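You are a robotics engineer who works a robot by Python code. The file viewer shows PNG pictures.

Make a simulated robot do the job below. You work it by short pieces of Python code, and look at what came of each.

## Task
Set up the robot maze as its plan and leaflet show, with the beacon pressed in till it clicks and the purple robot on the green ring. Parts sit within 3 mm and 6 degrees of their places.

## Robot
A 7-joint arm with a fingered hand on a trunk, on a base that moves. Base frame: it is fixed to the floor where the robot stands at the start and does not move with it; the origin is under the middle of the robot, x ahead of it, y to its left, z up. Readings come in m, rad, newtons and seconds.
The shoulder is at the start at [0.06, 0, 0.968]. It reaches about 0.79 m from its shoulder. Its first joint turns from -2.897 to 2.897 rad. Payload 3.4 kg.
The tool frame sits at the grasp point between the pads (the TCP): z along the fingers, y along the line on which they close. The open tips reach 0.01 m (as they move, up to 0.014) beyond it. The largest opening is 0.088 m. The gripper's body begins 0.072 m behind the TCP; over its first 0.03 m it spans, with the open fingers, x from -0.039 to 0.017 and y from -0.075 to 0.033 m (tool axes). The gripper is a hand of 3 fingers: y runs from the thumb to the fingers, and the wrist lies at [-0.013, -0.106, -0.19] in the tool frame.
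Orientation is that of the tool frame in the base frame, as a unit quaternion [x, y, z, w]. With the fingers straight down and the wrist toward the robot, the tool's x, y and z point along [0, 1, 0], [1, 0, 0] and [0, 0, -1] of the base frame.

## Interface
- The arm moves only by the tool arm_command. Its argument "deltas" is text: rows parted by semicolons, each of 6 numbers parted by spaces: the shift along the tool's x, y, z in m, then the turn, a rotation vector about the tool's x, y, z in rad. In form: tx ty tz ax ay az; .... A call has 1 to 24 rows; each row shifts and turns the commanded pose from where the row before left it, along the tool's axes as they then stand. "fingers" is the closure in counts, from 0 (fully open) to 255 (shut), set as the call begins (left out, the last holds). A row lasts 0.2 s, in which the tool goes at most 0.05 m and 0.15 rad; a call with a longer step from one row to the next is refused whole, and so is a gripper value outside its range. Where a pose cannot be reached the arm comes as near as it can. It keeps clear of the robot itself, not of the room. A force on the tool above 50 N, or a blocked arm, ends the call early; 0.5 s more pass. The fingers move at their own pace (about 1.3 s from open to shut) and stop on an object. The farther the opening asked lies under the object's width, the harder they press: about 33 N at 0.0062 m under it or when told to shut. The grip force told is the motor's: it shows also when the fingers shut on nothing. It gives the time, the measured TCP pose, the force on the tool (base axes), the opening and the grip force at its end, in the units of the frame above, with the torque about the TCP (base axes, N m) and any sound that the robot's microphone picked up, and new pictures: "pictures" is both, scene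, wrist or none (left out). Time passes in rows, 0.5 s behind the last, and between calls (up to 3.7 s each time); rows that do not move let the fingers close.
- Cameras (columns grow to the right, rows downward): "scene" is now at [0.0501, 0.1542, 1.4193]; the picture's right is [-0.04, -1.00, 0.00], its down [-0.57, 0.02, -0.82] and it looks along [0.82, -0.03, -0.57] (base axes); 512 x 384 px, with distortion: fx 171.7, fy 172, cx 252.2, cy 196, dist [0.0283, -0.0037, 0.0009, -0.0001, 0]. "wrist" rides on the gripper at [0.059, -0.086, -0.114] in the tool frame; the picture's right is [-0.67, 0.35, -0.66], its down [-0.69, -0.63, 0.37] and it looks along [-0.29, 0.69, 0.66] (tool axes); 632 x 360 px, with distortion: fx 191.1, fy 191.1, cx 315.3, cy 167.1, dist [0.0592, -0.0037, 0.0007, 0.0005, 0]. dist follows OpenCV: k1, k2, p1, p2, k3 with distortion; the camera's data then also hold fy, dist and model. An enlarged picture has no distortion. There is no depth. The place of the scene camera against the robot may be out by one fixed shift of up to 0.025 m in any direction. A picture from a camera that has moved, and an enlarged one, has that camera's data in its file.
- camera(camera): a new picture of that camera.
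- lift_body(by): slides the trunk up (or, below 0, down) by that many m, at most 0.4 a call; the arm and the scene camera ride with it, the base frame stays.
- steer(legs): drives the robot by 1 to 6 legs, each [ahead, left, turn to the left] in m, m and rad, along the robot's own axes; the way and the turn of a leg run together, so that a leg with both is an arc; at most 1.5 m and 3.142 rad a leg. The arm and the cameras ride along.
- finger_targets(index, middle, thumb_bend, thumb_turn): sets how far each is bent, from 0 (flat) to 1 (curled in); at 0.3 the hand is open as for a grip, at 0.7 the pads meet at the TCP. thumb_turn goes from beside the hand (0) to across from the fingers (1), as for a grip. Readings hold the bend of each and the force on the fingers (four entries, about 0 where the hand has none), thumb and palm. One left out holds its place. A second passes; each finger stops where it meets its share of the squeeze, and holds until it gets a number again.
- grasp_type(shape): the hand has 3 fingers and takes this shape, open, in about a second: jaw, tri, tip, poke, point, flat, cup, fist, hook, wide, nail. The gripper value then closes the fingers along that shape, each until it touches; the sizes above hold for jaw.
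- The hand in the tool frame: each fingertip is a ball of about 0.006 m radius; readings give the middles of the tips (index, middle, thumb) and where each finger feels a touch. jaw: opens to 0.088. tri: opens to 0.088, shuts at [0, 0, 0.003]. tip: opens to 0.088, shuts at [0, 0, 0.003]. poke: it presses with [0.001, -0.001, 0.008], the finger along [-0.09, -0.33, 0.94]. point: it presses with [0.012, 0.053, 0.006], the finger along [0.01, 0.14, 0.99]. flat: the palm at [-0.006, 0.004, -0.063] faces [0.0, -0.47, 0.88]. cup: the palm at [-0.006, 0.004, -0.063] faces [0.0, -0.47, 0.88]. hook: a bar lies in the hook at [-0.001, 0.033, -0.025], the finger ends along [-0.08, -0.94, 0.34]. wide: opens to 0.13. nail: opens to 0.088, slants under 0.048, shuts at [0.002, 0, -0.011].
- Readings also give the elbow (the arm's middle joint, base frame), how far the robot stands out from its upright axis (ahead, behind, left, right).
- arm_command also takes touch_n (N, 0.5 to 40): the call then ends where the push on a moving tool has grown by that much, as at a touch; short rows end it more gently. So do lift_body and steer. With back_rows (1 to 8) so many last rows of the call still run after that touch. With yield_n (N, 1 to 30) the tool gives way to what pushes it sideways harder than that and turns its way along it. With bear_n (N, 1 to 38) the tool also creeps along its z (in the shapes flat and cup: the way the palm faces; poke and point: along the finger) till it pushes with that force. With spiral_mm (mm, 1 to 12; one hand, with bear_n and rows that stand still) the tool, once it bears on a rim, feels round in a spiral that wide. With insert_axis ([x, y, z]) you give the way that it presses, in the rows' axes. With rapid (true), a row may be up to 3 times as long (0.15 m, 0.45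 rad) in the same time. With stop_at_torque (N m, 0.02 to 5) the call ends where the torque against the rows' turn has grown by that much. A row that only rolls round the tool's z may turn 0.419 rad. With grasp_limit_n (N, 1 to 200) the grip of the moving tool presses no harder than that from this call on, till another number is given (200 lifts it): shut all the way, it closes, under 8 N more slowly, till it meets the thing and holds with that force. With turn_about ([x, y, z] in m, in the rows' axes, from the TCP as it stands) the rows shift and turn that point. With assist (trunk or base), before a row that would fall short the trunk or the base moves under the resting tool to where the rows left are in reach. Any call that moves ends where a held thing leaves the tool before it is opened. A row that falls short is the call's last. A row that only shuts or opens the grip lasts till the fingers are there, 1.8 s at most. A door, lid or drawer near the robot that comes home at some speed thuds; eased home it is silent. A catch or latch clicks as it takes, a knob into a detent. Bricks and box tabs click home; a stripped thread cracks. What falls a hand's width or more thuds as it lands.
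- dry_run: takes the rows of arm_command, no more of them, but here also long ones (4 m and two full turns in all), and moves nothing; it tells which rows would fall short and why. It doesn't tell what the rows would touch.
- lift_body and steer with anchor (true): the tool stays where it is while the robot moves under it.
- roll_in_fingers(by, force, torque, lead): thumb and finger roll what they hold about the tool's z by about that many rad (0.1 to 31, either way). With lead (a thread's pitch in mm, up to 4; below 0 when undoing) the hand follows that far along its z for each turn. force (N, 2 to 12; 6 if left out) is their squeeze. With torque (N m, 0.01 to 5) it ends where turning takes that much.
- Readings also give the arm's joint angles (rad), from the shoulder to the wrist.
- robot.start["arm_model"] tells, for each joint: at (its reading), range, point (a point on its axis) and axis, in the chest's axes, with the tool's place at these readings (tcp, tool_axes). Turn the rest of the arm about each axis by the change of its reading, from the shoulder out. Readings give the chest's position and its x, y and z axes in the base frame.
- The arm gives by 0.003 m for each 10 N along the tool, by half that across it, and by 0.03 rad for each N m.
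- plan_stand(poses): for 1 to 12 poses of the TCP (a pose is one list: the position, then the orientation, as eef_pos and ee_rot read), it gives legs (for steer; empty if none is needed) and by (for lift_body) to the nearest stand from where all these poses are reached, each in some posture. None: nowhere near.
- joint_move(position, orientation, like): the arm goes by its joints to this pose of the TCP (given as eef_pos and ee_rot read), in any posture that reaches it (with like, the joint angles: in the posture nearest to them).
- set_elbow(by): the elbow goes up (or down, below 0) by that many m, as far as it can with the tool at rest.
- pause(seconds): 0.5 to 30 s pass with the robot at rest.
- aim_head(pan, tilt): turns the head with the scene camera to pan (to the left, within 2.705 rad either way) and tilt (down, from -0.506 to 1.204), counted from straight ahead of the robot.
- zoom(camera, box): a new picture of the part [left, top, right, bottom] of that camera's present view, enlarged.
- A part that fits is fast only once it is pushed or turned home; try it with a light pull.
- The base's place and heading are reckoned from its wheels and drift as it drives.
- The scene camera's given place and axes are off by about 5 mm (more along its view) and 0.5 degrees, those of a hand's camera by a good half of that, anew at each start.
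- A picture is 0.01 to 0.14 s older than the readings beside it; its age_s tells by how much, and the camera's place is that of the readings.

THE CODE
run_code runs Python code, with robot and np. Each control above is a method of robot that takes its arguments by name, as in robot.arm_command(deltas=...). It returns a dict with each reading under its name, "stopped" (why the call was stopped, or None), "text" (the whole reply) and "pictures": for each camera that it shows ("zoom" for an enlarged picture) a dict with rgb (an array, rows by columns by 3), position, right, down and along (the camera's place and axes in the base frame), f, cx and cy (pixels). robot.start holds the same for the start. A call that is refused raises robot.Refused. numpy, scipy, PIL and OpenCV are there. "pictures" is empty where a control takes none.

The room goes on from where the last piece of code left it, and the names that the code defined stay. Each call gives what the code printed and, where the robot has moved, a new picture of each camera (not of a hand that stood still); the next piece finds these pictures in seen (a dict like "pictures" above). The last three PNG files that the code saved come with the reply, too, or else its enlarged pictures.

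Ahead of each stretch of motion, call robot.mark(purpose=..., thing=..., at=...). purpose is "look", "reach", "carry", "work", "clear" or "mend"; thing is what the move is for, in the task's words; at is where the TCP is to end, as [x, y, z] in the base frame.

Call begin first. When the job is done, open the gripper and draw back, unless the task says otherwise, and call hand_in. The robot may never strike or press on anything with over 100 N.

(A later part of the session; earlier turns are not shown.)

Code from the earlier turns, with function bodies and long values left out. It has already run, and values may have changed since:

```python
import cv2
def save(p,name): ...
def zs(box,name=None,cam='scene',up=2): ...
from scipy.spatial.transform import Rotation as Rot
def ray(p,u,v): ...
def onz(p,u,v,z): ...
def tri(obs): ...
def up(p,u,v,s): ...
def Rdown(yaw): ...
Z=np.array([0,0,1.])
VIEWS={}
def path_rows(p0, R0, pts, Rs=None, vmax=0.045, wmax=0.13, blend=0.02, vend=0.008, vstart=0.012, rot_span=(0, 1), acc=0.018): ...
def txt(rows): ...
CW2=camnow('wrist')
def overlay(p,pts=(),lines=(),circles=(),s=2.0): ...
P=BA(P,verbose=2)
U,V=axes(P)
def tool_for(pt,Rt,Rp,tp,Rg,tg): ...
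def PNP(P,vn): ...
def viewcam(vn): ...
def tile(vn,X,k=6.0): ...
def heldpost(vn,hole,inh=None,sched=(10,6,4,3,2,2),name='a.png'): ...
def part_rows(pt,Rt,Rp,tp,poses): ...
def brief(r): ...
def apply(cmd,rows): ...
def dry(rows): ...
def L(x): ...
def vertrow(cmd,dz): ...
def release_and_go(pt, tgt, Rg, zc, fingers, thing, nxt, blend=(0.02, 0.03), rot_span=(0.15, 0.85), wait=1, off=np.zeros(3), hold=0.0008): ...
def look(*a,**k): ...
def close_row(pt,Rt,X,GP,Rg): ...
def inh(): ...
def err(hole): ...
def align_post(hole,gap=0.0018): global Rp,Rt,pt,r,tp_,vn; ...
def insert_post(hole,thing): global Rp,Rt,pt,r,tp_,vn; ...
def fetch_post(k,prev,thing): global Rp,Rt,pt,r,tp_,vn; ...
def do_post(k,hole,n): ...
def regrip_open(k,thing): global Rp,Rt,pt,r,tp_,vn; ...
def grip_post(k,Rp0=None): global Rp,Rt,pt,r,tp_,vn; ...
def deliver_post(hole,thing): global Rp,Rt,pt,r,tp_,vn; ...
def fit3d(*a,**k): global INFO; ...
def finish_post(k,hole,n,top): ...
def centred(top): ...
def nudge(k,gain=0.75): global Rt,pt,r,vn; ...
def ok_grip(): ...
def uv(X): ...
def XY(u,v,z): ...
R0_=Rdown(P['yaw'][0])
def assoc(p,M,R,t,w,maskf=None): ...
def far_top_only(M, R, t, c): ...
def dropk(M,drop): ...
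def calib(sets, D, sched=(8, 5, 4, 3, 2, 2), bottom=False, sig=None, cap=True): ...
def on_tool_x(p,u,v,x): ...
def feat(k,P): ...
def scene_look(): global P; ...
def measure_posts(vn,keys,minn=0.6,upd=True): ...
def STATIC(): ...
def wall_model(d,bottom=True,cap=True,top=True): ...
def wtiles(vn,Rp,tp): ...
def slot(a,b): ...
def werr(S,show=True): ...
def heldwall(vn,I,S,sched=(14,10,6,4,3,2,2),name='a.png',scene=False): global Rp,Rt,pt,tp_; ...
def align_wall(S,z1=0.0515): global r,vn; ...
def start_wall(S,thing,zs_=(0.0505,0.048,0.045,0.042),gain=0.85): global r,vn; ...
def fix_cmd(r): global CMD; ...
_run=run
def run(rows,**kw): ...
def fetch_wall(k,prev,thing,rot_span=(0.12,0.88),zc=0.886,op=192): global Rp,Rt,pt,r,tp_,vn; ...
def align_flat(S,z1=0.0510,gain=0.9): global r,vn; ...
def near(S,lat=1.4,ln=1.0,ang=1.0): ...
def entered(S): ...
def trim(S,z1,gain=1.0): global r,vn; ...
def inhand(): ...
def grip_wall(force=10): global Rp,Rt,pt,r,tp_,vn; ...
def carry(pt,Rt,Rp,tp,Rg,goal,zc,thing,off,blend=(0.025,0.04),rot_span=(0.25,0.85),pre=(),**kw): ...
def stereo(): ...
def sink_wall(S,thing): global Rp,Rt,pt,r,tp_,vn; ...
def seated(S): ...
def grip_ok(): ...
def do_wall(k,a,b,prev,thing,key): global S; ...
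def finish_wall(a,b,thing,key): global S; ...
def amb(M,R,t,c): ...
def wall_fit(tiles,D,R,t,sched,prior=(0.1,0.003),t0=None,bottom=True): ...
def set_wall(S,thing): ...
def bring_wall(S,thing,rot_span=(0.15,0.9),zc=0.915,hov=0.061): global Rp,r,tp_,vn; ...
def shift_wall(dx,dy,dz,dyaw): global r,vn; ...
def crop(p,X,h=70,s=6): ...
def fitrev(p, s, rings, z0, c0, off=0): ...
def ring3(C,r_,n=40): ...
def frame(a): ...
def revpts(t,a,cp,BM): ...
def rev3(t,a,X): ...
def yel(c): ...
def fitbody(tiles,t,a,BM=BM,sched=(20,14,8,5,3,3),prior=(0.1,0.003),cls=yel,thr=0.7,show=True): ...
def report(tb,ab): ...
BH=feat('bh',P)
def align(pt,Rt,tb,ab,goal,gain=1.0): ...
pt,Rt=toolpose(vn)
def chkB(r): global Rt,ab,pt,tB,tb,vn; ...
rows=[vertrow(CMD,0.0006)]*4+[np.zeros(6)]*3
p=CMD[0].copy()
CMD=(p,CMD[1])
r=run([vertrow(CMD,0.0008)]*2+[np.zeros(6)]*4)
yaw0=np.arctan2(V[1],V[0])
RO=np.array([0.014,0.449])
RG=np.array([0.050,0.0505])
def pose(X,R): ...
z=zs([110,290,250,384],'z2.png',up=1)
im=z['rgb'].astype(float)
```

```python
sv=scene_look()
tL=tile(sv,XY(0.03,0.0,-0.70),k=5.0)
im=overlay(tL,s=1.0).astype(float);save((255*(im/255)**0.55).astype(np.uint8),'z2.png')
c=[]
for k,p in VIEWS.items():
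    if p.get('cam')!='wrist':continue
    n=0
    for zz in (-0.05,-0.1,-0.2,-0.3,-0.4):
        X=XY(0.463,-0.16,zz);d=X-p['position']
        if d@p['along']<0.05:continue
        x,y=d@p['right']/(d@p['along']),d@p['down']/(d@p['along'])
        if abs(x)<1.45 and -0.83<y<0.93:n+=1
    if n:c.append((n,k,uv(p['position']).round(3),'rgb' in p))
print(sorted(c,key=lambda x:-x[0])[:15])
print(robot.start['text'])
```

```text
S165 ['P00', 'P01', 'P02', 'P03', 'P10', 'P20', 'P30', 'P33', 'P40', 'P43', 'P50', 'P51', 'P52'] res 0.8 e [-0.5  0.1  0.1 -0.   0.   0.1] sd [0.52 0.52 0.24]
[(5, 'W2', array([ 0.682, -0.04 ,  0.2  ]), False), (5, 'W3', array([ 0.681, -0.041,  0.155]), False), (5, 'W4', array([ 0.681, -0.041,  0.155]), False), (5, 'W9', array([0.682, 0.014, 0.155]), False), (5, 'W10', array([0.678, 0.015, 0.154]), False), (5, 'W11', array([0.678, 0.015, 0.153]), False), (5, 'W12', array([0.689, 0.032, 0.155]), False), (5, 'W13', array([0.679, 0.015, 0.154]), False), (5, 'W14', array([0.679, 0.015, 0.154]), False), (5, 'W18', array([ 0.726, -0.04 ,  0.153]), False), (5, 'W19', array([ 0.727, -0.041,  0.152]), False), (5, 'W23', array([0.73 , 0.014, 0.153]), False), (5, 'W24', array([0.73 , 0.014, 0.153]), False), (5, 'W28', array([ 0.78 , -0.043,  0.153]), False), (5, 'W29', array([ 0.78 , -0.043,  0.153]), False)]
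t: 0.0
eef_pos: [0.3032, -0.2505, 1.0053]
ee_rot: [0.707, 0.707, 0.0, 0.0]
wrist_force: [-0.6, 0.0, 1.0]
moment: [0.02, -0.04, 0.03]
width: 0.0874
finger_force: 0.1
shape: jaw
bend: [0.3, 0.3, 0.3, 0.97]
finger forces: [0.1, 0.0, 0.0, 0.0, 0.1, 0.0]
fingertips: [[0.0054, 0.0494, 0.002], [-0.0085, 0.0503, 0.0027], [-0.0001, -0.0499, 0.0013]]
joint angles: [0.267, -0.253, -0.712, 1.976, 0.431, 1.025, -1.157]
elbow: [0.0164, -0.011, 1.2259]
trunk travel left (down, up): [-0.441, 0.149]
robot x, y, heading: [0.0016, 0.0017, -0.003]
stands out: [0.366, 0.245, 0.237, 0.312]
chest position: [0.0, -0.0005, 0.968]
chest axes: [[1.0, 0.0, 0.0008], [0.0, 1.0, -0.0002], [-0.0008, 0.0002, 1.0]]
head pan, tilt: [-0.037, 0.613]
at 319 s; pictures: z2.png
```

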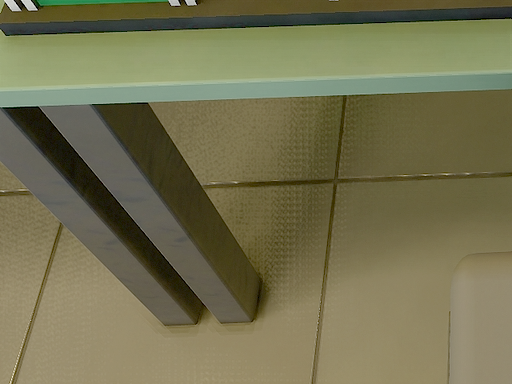

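```python
for px in [(220,322),(253,321),(262,280),(165,325),(198,323)]:print(px,uv(onz(tL,*px,0)))
for zz in (0.1,0.2,0.3,0.4):print(zz,uv(onz(tL,450,320,zz)),uv(onz(tL,500,253,zz)))
for px in [(100,92),(400,77),(100,104),(400,92)]:print(px,uv(onz(tL,*px,P['O'][2]-0.0185)))
def walk(o,name,dep=0):
    if isinstance(o,dict):
        if 'rgb' in o and 'position' in o:yield name,o
        elif dep<3:
            for k,v in list(o.items())[:500]:yield from walk(v,f'{name}[{k!r}]',dep+1)
    elif isinstance(o,(list,tuple)) and dep<3:
        for i,v in enumerate(o[:200]):yield from walk(v,f'{name}[{i}]',dep+1)
for k,v in list(globals().items()):
    if k.startswith('__'):continue
    for n,p in walk(v,k):
        if p['rgb'].shape[:2]==(360,632) and p['f']<200:print(n,uv(p['position']).round(3),np.round([p['along']@U,p['along']@V],2))
save(cv2.resize(robot.start['pictures']['wrist']['rgb'],None,fx=2,fy=2),'w0.png')
z=zs([230,300,430,384],'z1.png',up=2)
im=cv2.resize(z['rgb'],None,fx=2,fy=2).astype(float);save((255*(im/255)**0.55).astype(np.uint8),'z1.png')
```

```text
(220, 322) [-0.0318 -0.0142 -0.7966]
(253, 321) [ 0.0061 -0.0145 -0.7966]
(262, 280) [ 0.0092  0.0205 -0.7966]
(165, 325) [-0.0946 -0.0147 -0.7966]
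(198, 323) [-0.057  -0.0142 -0.7966]
0.1 [ 0.2388 -0.0378 -0.6966] [ 0.2932  0.0148 -0.6966]
0.2 [ 0.2439 -0.0551 -0.5966] [ 0.2942 -0.0065 -0.5966]
0.3 [ 0.249  -0.0724 -0.4966] [ 0.2952 -0.0278 -0.4966]
0.4 [ 0.2542 -0.0896 -0.3966] [ 0.2962 -0.049  -0.3966]
(100, 92) [ 0.0563 -0.0478 -0.0185]
(400, 77) [ 0.2392 -0.0455 -0.0185]
(100, 104) [ 0.0585 -0.054  -0.0185]
(400, 92) [ 0.2398 -0.0534 -0.0185]
seen['wrist'] [0.393 0.163 0.164] [0.27 0.7 ]
CW [ 0.654 -0.089  0.323] [0.28 0.7 ]
base [ 0.654 -0.089  0.323] [0.28 0.7 ]
CW2 [ 0.682 -0.04   0.2  ] [-0.69  0.28]
cw [ 0.654 -0.089  0.324] [0.28 0.7 ]
cw1 [ 0.654 -0.09   0.323] [0.28 0.7 ]
cb [0.183 0.138 0.18 ] [-0.7   0.29]
at 319 s; pictures: w0.png, z1.png
```

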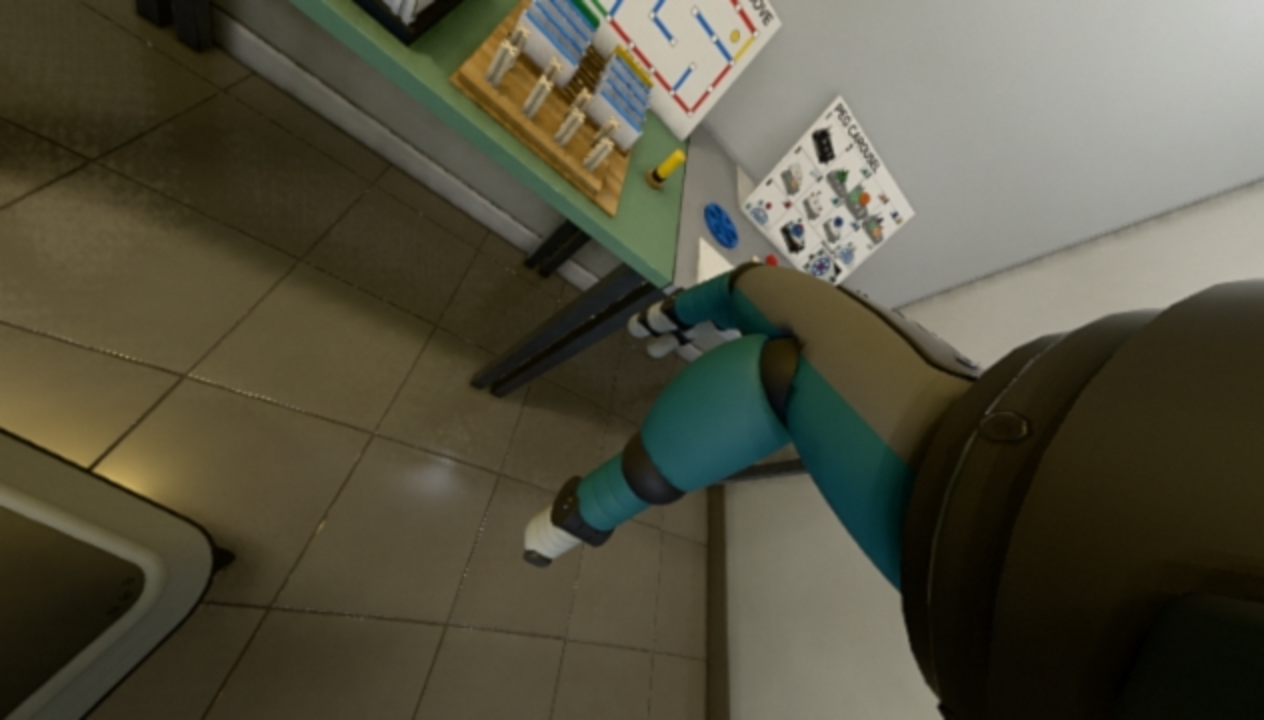

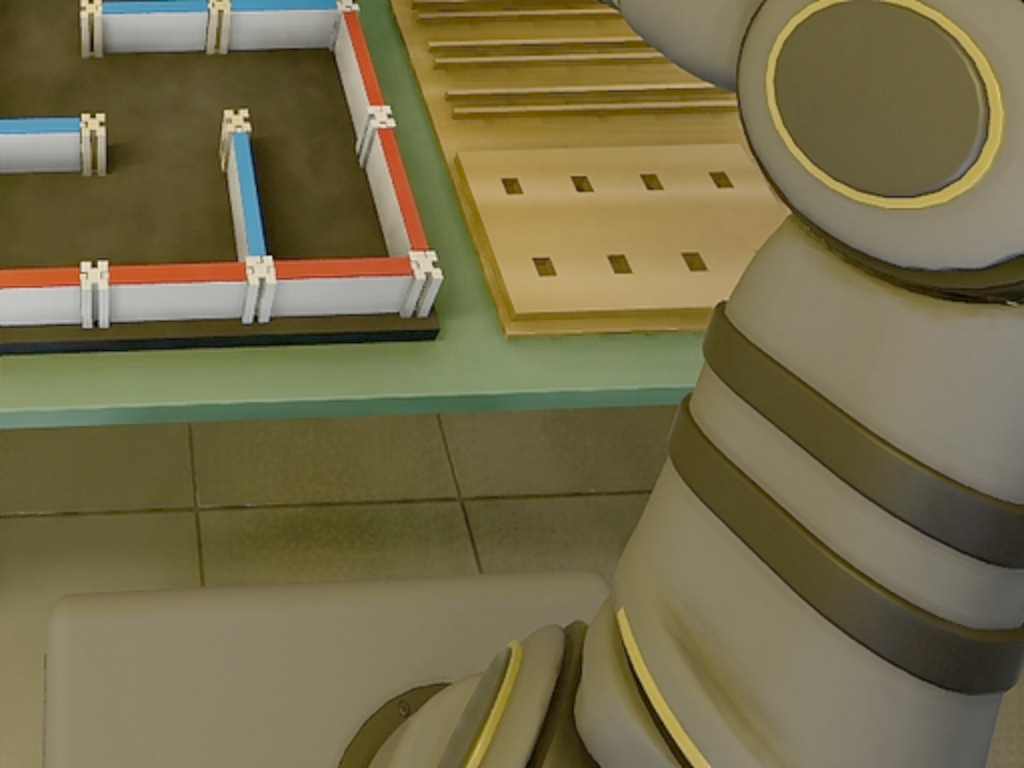

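```python
print(uv(z['position']))
for zz in (0.4,0.5,0.6,0.65,0.7,0.75,0.8):
    a=uv(onz(*up(z,47,640,2),zz));b=uv(onz(*up(z,612,592,2),zz));f=uv(onz(*up(z,330,582,2),zz));print(zz,a[:2].round(3),b[:2].round(3),'mid',((a[0]+b[0])/2).round(3),'front',f[:2].round(3), 'foot',uv(onz(*up(z,345,750,2),zz))[:2].round(3),uv(onz(*up(z,440,683,2),zz))[:2].round(3))
w0=robot.start['pictures']['wrist']
for zz in (0.1,0.2,0.25,0.3):print(zz,[onz(*up(w0,*px,2),zz)[:2].round(3) for px in [(0,430),(180,512),(215,555),(200,605),(60,720),(232,558)]])
im=CW2['rgb'].astype(float);save(cv2.resize((255*(im/255)**0.6).astype(np.uint8),None,fx=2,fy=2),'w0.png')
```

```text
[ 0.3071 -0.2568  0.6224]
0.4 [ 0.256 -0.06 ] [ 0.736 -0.044] mid 0.496 front [ 0.497 -0.03 ] foot [ 0.487 -0.128] [ 0.572 -0.094]
0.5 [ 0.261 -0.079] [ 0.694 -0.065] mid 0.477 front [ 0.479 -0.053] foot [ 0.469 -0.141] [ 0.546 -0.11 ]
0.6 [ 0.266 -0.099] [ 0.652 -0.085] mid 0.459 front [ 0.46  -0.075] foot [ 0.452 -0.154] [ 0.52  -0.126]
0.65 [ 0.269 -0.108] [ 0.631 -0.096] mid 0.45 front [ 0.451 -0.086] foot [ 0.443 -0.16 ] [ 0.507 -0.134]
0.7 [ 0.271 -0.118] [ 0.61  -0.106] mid 0.44 front [ 0.441 -0.097] foot [ 0.434 -0.166] [ 0.494 -0.142]
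0.75 [ 0.274 -0.128] [ 0.589 -0.117] mid 0.431 front [ 0.432 -0.108] foot [ 0.425 -0.172] [ 0.481 -0.15 ]
0.8 [ 0.276 -0.137] [ 0.568 -0.127] mid 0.422 front [ 0.423 -0.119] foot [ 0.416 -0.179] [ 0.468 -0.158]
0.1 [array([0.238, 0.138]), array([ 0.243, -0.09 ]), array([ 0.218, -0.175]), array([ 0.164, -0.215]), array([ 0.035, -0.198]), array([ 0.223, -0.196])]
0.2 [array([0.236, 0.105]), array([ 0.24, -0.1 ]), array([ 0.217, -0.177]), array([ 0.169, -0.213]), array([ 0.053, -0.198]), array([ 0.222, -0.196])]
0.25 [array([0.235, 0.089]), array([ 0.239, -0.105]), array([ 0.217, -0.177]), array([ 0.172, -0.212]), array([ 0.062, -0.197]), array([ 0.222, -0.196])]
0.3 [array([0.234, 0.073]), array([ 0.238, -0.11 ]), array([ 0.217, -0.178]), array([ 0.175, -0.211]), array([ 0.071, -0.197]), array([ 0.222, -0.196])]
at 319 s; pictures: w0.png
```

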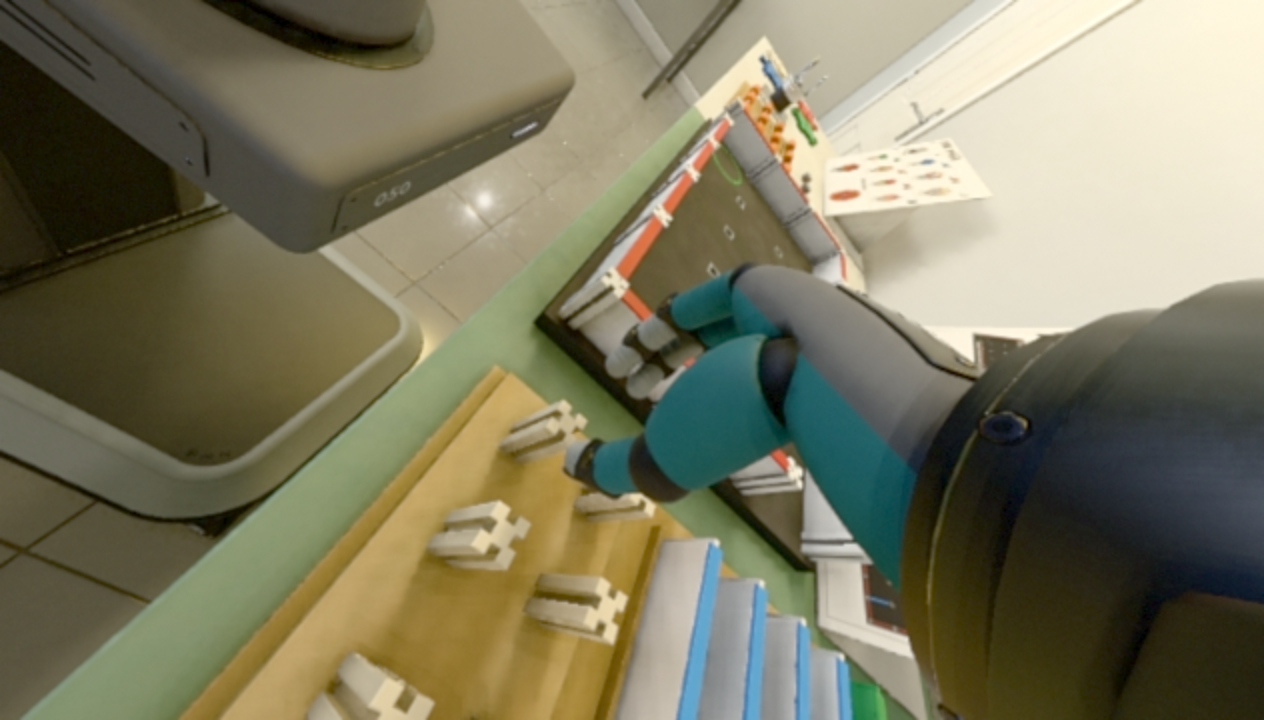

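```python
for a,b in [((325,190),(605,580)),((570,72),(56,602))]:
    X,e=tri([up(CW2,*a,2),up(z,*b,2)]);print(uv(X).round(3),X[2].round(3),np.round(e,4))
    if a[0]<400:X1=X
o,d=ray(*up(CW2,300,250,2));k=((X1-o)[:2]@d[:2])/(d[:2]@d[:2]);print('lower corner',uv(o+k*d).round(3),(o+k*d)[2])
for zz in (0.05,0.1,0.2):print(zz,[uv(onz(*up(CW2,*px,2),zz))[:2].round(3) for px in [(420,345),(260,500),(180,518),(0,455),(215,528)]])
# reach test: virtual base shifts (left, ahead), tool yaw, pitch
def reach(X,R,left,ahead,dz=0):
    X2=X+U*left-V*ahead-Z*dz
    w=np.r_[CMD[1].T@(X2-CMD[0]),Rot.from_matrix(CMD[1].T@R).as_rotvec()]
    return robot.dry_run(deltas=txt([w]))['text']
for left,ahead in [(0.17,0.04),(0.17,0.06),(0.17,0.09),(0.17,0.12)]:
    print(left,ahead,reach(XY(*RO,0.02),Rdown(yaw0+0.33),left,ahead)[:330],'\n')
```

```text
[ 0.563 -0.127  0.014] 0.81 [0.0022 0.0022]
[ 0.285 -0.135  0.01 ] 0.807 [0.0113 0.0113]
lower corner [ 0.567 -0.132 -0.042] 0.7548378775200711
0.05 [array([ 0.234, -0.102]), array([ 0.606, -0.079]), array([ 0.665, -0.134]), array([ 0.684, -0.327]), array([ 0.658, -0.092])]
0.1 [array([ 0.257, -0.099]), array([ 0.61 , -0.077]), array([ 0.666, -0.129]), array([ 0.684, -0.311]), array([ 0.659, -0.089])]
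0.2 [array([ 0.305, -0.092]), array([ 0.618, -0.073]), array([ 0.667, -0.119]), array([ 0.684, -0.281]), array([ 0.661, -0.084])]
0.17 0.04 would fall short: row 1 (row 1: joint 1, 2 at its end (1 is at the shoulder); short by 0.097 m and 0.105 rad; no clear posture reaches the last pose from here; it does with the base 0.1 m ahead and 0.0 to the left; it does with the tool turned by [0.297, -0.436, 0.0] rad about the base axes; with assist the robot looks for a pla 

0.17 0.06 would fall short: row 1 (row 1: joint 1, 2 at its end (1 is at the shoulder); short by 0.083 m and 0.087 rad; no clear posture reaches the last pose from here; it does with the base 0.1 m ahead and 0.0 to the left; it does with the tool turned by [0.524, -0.087, 0.0] rad about the base axes; with assist the robot looks for a pla 

0.17 0.09 would fall short: row 1 (row 1: joint 1, 2 at its end (1 is at the shoulder); short by 0.059 m and 0.07 rad; another posture of the arm reaches the last pose; with assist the robot looks for a place from which the rows are in reach)
fingertips at the last pose, as now bent (base frame): [[0.924, 0.5, 0.815], [0.93, 0.488, 0.816] 

0.17 0.12 would fall short: row 1 (row 1: joint 1, 2 at its end (1 is at the shoulder); short by 0.038 m and 0.052 rad; another posture of the arm reaches the last pose; with assist the robot looks for a place from which the rows are in reach)
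fingertips at the last pose, as now bent (base frame): [[0.895, 0.492, 0.815], [0.901, 0.479, 0.
at 319 s; pictures: scene, wrist
```

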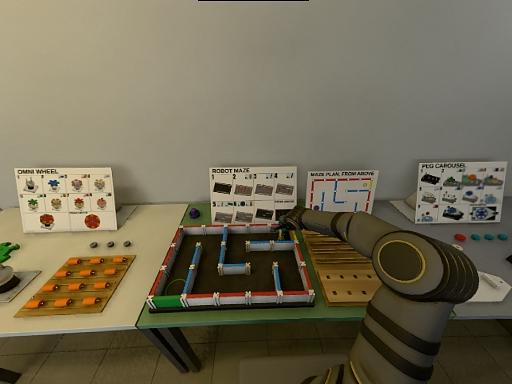

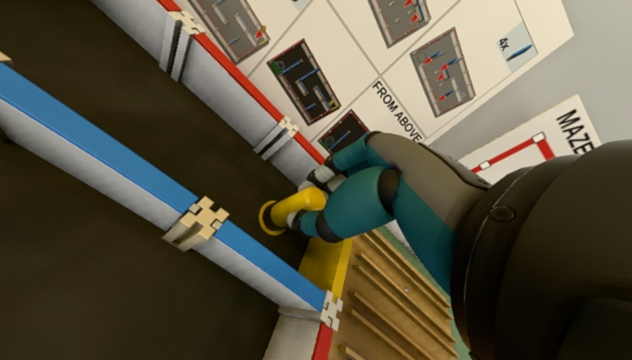

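```python
tR=tile(sv,XY(*RO,0.0),k=8.0);q=crop(tR,XY(*RO,0.0),h=90)
im=cv2.resize(q['rgb'],None,fx=5,fy=5,interpolation=cv2.INTER_CUBIC).astype(float);save((255*(im/255)**0.7).astype(np.uint8),'z1.png')
z=zs([230,195,295,230],'z2.png',up=2.4)
z=zs([290,125,380,175],'z3.png',cam='wrist',up=2)
```

```text
at 319 s; pictures: z1.png, z2.png, z3.png
```

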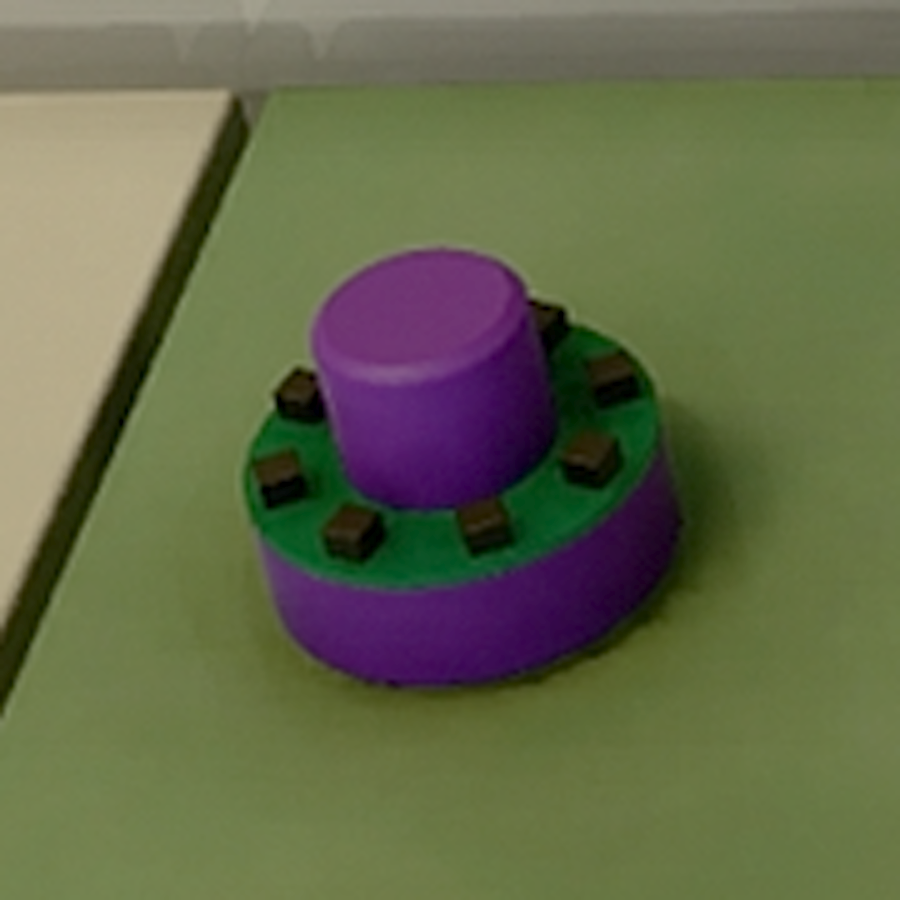

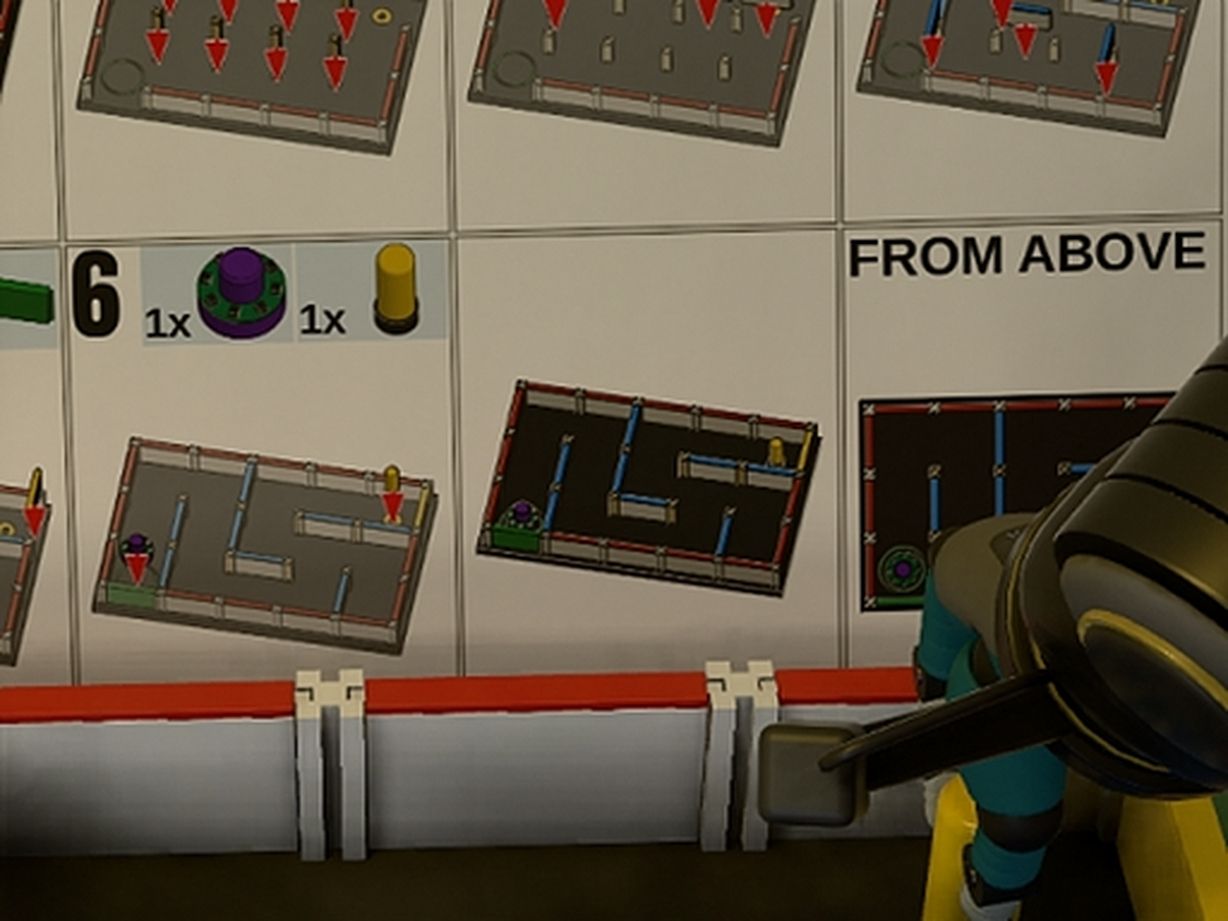

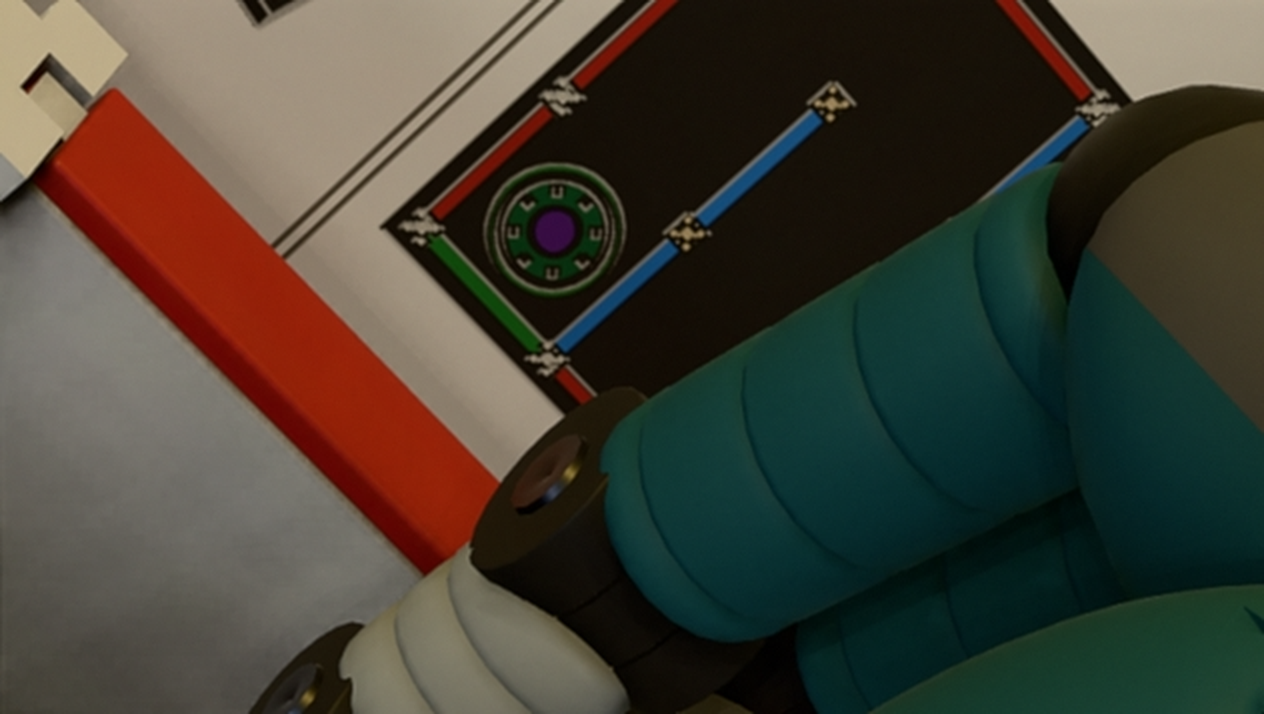

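```python
pts=[(298,385),(277,465),(352,520),(483,511),(590,449),(610,366)]
Q=np.array([uv(onz(*up(q,*p_,5),P['O'][2]+0.003))[:2] for p_ in pts])
def fitblocks(Q,step=np.pi/4,k=None):
    k=np.arange(len(Q)) if k is None else np.array(k)
    zc_=Q[:,0]+1j*Q[:,1];A=np.stack([np.ones(len(Q)),np.exp(1j*k*step)],1);x=np.linalg.lstsq(A,zc_,rcond=None)[0]
    print('centre',np.round([x[0].real,x[0].imag],4),'r',abs(x[1]).round(4),'angle mod 45',((np.degrees(np.angle(x[1]))+22.5)%45-22.5).round(1),'res',np.abs(A@x-zc_).max().round(4));return x
fitblocks(Q)
```

```text
centre [0.0121 0.4538] r 0.0223 angle mod 45 -19.0 res 0.0005
at 319 s; pictures: none, as the robot has not moved
```

```python
def seqrows(cmd,poses):
    rows=[];p,R=cmd
    for X,Rn in poses:
        rows.append(np.r_[R.T@(X-p),Rot.from_matrix(R.T@Rn).as_rotvec()]);p,R=X,Rn
    return rows
def test(W1,left,ahead,lift,pg=5,short=260):
    sh=U*left-V*ahead-Z*lift;Rg=Rdown(yaw0+np.radians(pg));Rp_=Rdown(yaw0+np.radians(pg-26))
    poses=[(CMD[0]+Z*0.05,CMD[1]),(XY(*W1),Rg),(XY(0.03,0.40,0.11)+sh,Rg),(XY(*RO,0.06)+sh,Rg),(XY(*RO,0.018)+sh,Rg),(XY(0.02,0.42,0.12)+sh,Rg),(XY(*RG,0.12)+sh,Rp_),(XY(*RG,0.035)+sh,Rp_),(XY(*RG,0.16)+sh,Rp_)]
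    t=robot.dry_run(deltas=txt(seqrows(CMD,poses)))['text'];print(W1,left,ahead,lift,t[:short].split('\n')[0],'\n')
for W1 in [(0.35,0.15,0.11),(0.30,0.10,0.11),(0.25,0.08,0.11),(0.22,0.03,0.11),(0.35,0.08,0.11)]:
    test(W1,0.17,0.10,0.10)
```

```text
(0.35, 0.15, 0.11) 0.17 0.1 0.1 would fall short: row 7 (row 7: the arm would meet the robot's body; short by 0.135 m and 0.157 rad; another posture of the arm reaches the last pose; with assist the robot looks for a place from which the rows are in reach) 

(0.3, 0.1, 0.11) 0.17 0.1 0.1 would fall short: row 7 (row 7: the arm would meet the robot's body; short by 0.125 m and 0.14 rad; another posture of the arm reaches the last pose; with assist the robot looks for a place from which the rows are in reach) 

(0.25, 0.08, 0.11) 0.17 0.1 0.1 would fall short: row 7 (row 7: the arm would meet the robot's body; short by 0.122 m and 0.14 rad; another posture of the arm reaches the last pose; with assist the robot looks for a place from which the rows are in reach) 

(0.22, 0.03, 0.11) 0.17 0.1 0.1 would fall short: row 8 (row 8: the arm would meet the robot's body; short by 0.071 m and 0.0 rad; another posture of the arm reaches the last pose; with assist the robot looks for a place from which the rows are in reach) 

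(0.35, 0.08, 0.11) 0.17 0.1 0.1 would fall short: row 7 (row 7: the arm would meet the robot's body; short by 0.125 m and 0.14 rad; another posture of the arm reaches the last pose; with assist the robot looks for a place from which the rows are in reach)
at 319 s; pictures: scene, wrist
```

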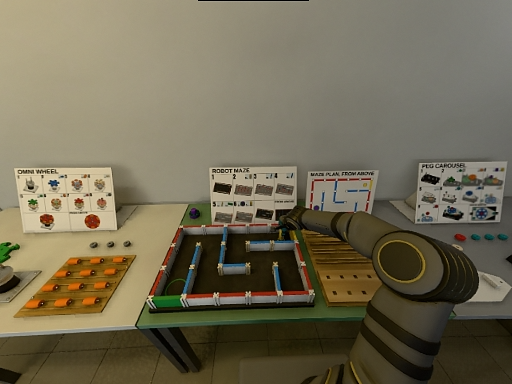

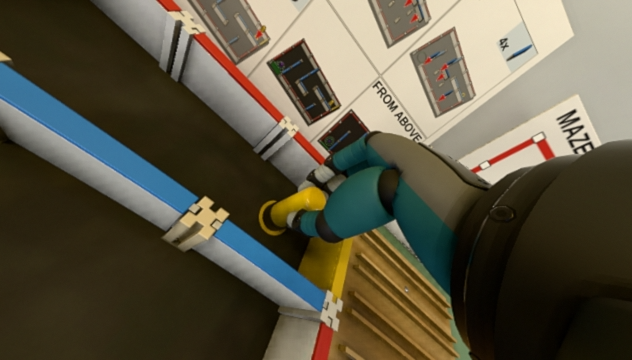

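```python
def test(W1,left,ahead,lift,pg=5,dp=-26,short=150):
    sh=U*left-V*ahead-Z*lift;Rg=Rdown(yaw0+np.radians(pg));Rp_=Rdown(yaw0+np.radians(pg+dp))
    poses=[(CMD[0]+Z*0.05,CMD[1]),(XY(*W1),Rg),(XY(0.03,0.40,0.11)+sh,Rg),(XY(*RO,0.06)+sh,Rg),(XY(*RO,0.018)+sh,Rg),(XY(0.02,0.42,0.12)+sh,Rg),(XY(*RG,0.12)+sh,Rp_),(XY(*RG,0.035)+sh,Rp_),(XY(*RG,0.16)+sh,Rp_)]
    t=robot.dry_run(deltas=txt(seqrows(CMD,poses)))['text'];print(W1,left,ahead,lift,pg,dp,t[:short].split('\n')[0])
for W1 in [(0.35,0.15,0.11),(0.22,0.03,0.11)]:
  for left,ahead,lift in [(0.17,0.09,0.06),(0.17,0.10,0.10),(0.13,0.11,0.07),(0.10,0.125,0.12)]:
    for pg,dp in [(5,-26),(5,-71),(20,-71)]:
        test(W1,left,ahead,lift,pg,dp)
```

```text
(0.35, 0.15, 0.11) 0.17 0.09 0.06 5 -26 would fall short: row 7 (row 7: the arm would meet the robot's body; short by 0.138 m and 0.157 rad; another posture of the arm reaches the last pose;
(0.35, 0.15, 0.11) 0.17 0.09 0.06 5 -71 would fall short: row 7 (row 7: the arm would meet the robot's body; short by 0.103 m and 0.349 rad; another posture of the arm reaches the last pose;
(0.35, 0.15, 0.11) 0.17 0.09 0.06 20 -71 would fall short: row 3, 4, 5, 6, 7, 8, 9 (row 3: joint 1 at its end (1 is at the shoulder); short by 0.013 m and 0.0 rad; another posture of the arm 
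(0.35, 0.15, 0.11) 0.17 0.1 0.1 5 -26 would fall short: row 7 (row 7: the arm would meet the robot's body; short by 0.135 m and 0.157 rad; another posture of the arm reaches the last pose;
(0.35, 0.15, 0.11) 0.17 0.1 0.1 5 -71 would fall short: row 7 (row 7: the arm would meet the robot's body; short by 0.114 m and 0.384 rad; another posture of the arm reaches the last pose;
(0.35, 0.15, 0.11) 0.17 0.1 0.1 20 -71 would fall short: row 3, 4, 5, 6, 7, 8, 9 (row 3: joint 1, 2 at its end (1 is at the shoulder); short by 0.004 m and 0.0 rad; another posture of the a
(0.35, 0.15, 0.11) 0.13 0.11 0.07 5 -26 would fall short: row 7 (row 7: the arm would meet the robot's body; short by 0.146 m and 0.192 rad; another posture of the arm reaches the last pose;
(0.35, 0.15, 0.11) 0.13 0.11 0.07 5 -71 would fall short: row 7 (row 7: the arm would meet the robot's body; short by 0.103 m and 0.349 rad; another posture of the arm reaches the last pose;
(0.35, 0.15, 0.11) 0.13 0.11 0.07 20 -71 would fall short: row 3, 4, 5, 6, 7, 8, 9 (row 3: joint 1 at its end (1 is at the shoulder); short by 0.034 m and 0.0 rad; another posture of the arm 
(0.35, 0.15, 0.11) 0.1 0.125 0.12 5 -26 would fall short: row 7 (row 7: the arm would meet the robot's body; short by 0.132 m and 0.157 rad; another posture of the arm reaches the last pose;
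(0.35, 0.15, 0.11) 0.1 0.125 0.12 5 -71 would fall short: row 7 (row 7: the arm would meet the robot's body; short by 0.102 m and 0.349 rad; another posture of the arm reaches the last pose;
(0.35, 0.15, 0.11) 0.1 0.125 0.12 20 -71 would fall short: row 3, 4, 5, 6, 7, 8, 9 (row 3: joint 1, 2 at its end (1 is at the shoulder); short by 0.055 m and 0.0 rad; another posture of the a
(0.22, 0.03, 0.11) 0.17 0.09 0.06 5 -26 would fall short: row 8 (row 8: the arm would meet the robot's body; short by 0.017 m and 0.0 rad; another posture of the arm reaches the last pose; w
(0.22, 0.03, 0.11) 0.17 0.09 0.06 5 -71 every row is in reach
(0.22, 0.03, 0.11) 0.17 0.09 0.06 20 -71 would fall short: row 7 (row 7: the arm would meet the robot's body; short by 0.127 m and 0.436 rad; another posture of the arm reaches the last pose;
(0.22, 0.03, 0.11) 0.17 0.1 0.1 5 -26 would fall short: row 8 (row 8: the arm would meet the robot's body; short by 0.071 m and 0.0 rad; another posture of the arm reaches the last pose; w
(0.22, 0.03, 0.11) 0.17 0.1 0.1 5 -71 every row is in reach
(0.22, 0.03, 0.11) 0.17 0.1 0.1 20 -71 would fall short: row 7 (row 7: the arm would meet the robot's body; short by 0.125 m and 0.419 rad; another posture of the arm reaches the last pose;
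(0.22, 0.03, 0.11) 0.13 0.11 0.07 5 -26 would fall short: row 8 (row 8: the arm would meet the robot's body; short by 0.041 m and 0.0 rad; another posture of the arm reaches the last pose; w
(0.22, 0.03, 0.11) 0.13 0.11 0.07 5 -71 every row is in reach
(0.22, 0.03, 0.11) 0.13 0.11 0.07 20 -71 would fall short: row 7 (row 7: the arm would meet the robot's body; short by 0.131 m and 0.436 rad; another posture of the arm reaches the last pose;
(0.22, 0.03, 0.11) 0.1 0.125 0.12 5 -26 would fall short: row 7 (row 7: the arm would meet the robot's body; short by 0.092 m and 0.105 rad; another posture of the arm reaches the last pose;
(0.22, 0.03, 0.11) 0.1 0.125 0.12 5 -71 every row is in reach
(0.22, 0.03, 0.11) 0.1 0.125 0.12 20 -71 would fall short: row 7 (row 7: the arm would meet the robot's body; short by 0.112 m and 0.367 rad; another posture of the arm reaches the last pose;
at 319 s; pictures: scene, wrist
```

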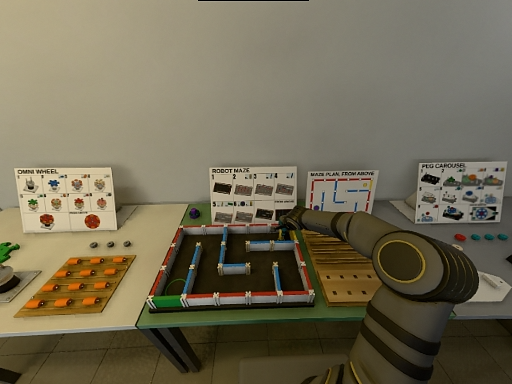

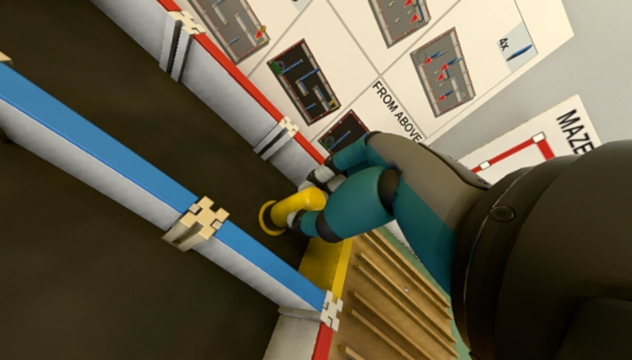

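```python
Rg=Rdown(yaw0+np.radians(8));left,ahead,lift=0.18,0.098,0.09
r0=[vertrow(CMD,-0.001),np.zeros(6)];c=apply(CMD,r0)
W1=XY(0.225,0.03,0.115)
rows,ps=path_rows(c[0],c[1],[np.r_[c[0][:2],W1[2]],W1],Rg,blend=[0.03],vstart=0.012,acc=0.015,vend=0.012,rot_span=(0.2,0.9))
sh=U*left-V*ahead-Z*lift;Rp_=Rdown(yaw0+np.radians(8-71))
tail=seqrows(apply(c,rows),[(XY(0.03,0.40,0.11)+sh,Rg),(XY(*RO,0.06)+sh,Rg),(XY(*RO,0.018)+sh,Rg),(XY(0.02,0.42,0.12)+sh,Rg),(XY(*RG,0.12)+sh,Rp_),(XY(*RG,0.035)+sh,Rp_),(XY(*RG,0.16)+sh,Rp_)])
print(len(rows),robot.dry_run(deltas=txt(r0+rows+tail))['text'][:300])
dry(r0+rows)
robot.mark(purpose='clear',thing='beacon',at=L(W1))
r=run(r0,fingers=145);r=run(rows)
print(r['elbow'])
sv=scene_look()
tS=tile(sv,BH+Z*0.03,k=6.0);t1,a1=fitbody([tS],BH+Z*0.0003,Z,prior=(0.05,0.001),sched=(6,4,3,3));print(uv(t1),a1@U,a1@V)
```

```text
11 every row is in reach
fingertips at the last pose, as now bent (base frame): [[0.551, 0.325, 0.864], [0.539, 0.317, 0.865], [0.528, 0.342, 0.865]]
stopped: None | eef_pos: [0.8881, 0.2043, 0.8465] | wrist_force: [0.5, 0.1, -0.4] | moment: [0.0, -0.02, -0.03] | width: 0.0375 | finger_force: 0.1 | finger forces: [0.0, 0.0, 0.0, 0.0, 0.0, 0.1] | joint angles: [-2.337, -0.55, -2.197, 1.873, -1.073, 0.421, 0.82] | trunk travel left (down, up): [-0.441, 0.149]
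   read-cmd [1.6 0.4 1.1] [ 5.4 -0.  -1.3]
stopped: None | eef_pos: [0.6131, 0.3582, 0.9142] | wrist_force: [0.3, -0.5, 0.5] | moment: [0.0, 0.02, 0.01] | width: 0.0376 | finger_force: 0.1 | finger forces: [0.1, 0.0, 0.1, 0.0, 0.0, 0.1] | joint angles: [-1.553, -0.234, -0.63, 2.283, -0.908, 0.754, 1.368] | trunk travel left (down, up): [-0.441, 0.149]
   read-cmd [1.4 0.3 2.6] [ 3.9 -4.9 -2.8]
[0.4405, 0.0286, 1.2271]
S166 ['P00', 'P01', 'P02', 'P03', 'P20', 'P23', 'P43', 'P52', 'P53'] res 0.6 e [-0.9  0.   0.   0.1 -0.3 -0. ] sd [0.62 0.69 0.28]
fit med 0.29 n [123] inl 120
[0.4505 0.2501 0.0006] -0.0060758941611821216 -0.034215262043011535
at 324 s; pictures: scene, wrist, f0.png
```

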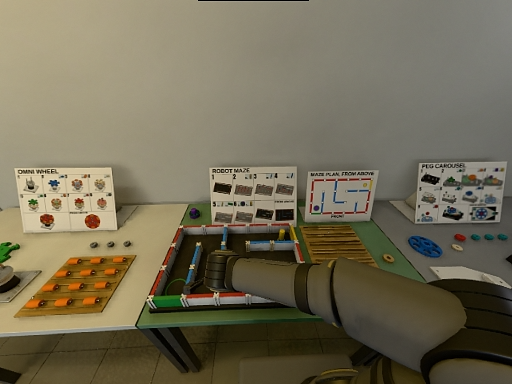

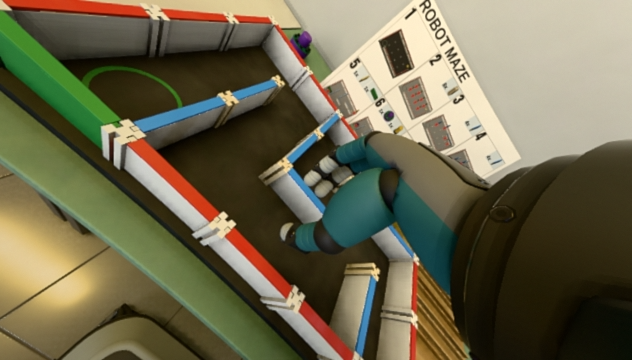

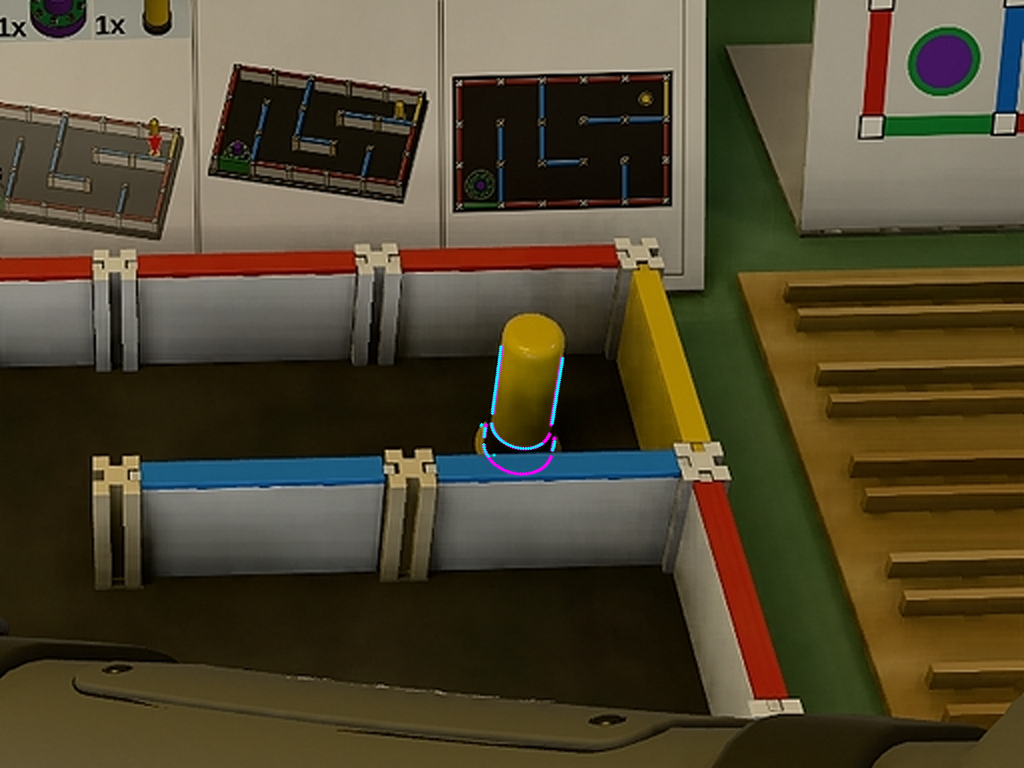

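```python
r_before=r
sh=U*(-left)+V*ahead+Z*lift
robot.mark(purpose='reach',thing='purple robot',at=L(CMD[0]+sh))
r=robot.lift_body(by=lift);brief(r);print(r['chest position'] if 'chest position' in r else '')
if r['stopped'] is None:
    hd=0.287;Hh_=np.array([np.cos(hd),np.sin(hd),0]);Lf=np.array([-np.sin(hd),np.cos(hd),0])
    r=robot.steer(legs=[[float(sh@Hh_),float(sh@Lf),0.0]]);print(r['text'])
```

```text
stopped: None | eef_pos: [0.6113, 0.3578, 1.0047] | wrist_force: [0.9, -0.1, -0.7] | moment: [0.02, 0.0, 0.01] | width: 0.0376 | finger_force: 0.0 | finger forces: [0.0, 0.0, 0.0, 0.0, 0.0, 0.1] | joint angles: [-1.574, -0.241, -0.649, 2.285, -0.916, 0.759, 1.374] | trunk travel left (down, up): [-0.531, 0.059]
[0.3533, 0.0376, 1.0576]
t: 328.0
eef_pos: [0.6642, 0.5594, 1.0049]
ee_rot: [0.548, 0.837, 0.004, -0.001]
wrist_force: [0.4, -0.1, 0.2]
moment: [-0.01, 0.01, 0.0]
width: 0.0376
finger_force: 0.1
shape: jaw
bend: [0.53, 0.53, 0.53, 1.0]
finger forces: [0.1, 0.0, 0.1, 0.0, 0.0, 0.0]
fingertips: [[0.0054, 0.0256, 0.003], [-0.0093, 0.0249, 0.0037], [0.0006, -0.0261, 0.0022]]
joint angles: [-1.574, -0.241, -0.649, 2.285, -0.916, 0.761, 1.374]
elbow: [0.4908, 0.2298, 1.3178]
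trunk travel left (down, up): [-0.531, 0.059]
robot x, y, heading: [0.4002, 0.2382, 0.281]
stands out: [0.394, 0.268, 0.297, 0.28]
chest position: [0.4021, 0.24, 1.0574]
chest axes: [[0.9605, 0.2784, 0.0005], [-0.2784, 0.9605, -0.001], [-0.0008, 0.0008, 1.0]]
head pan, tilt: [-0.037, 0.613]
at 328 s; pictures: scene, wrist
```

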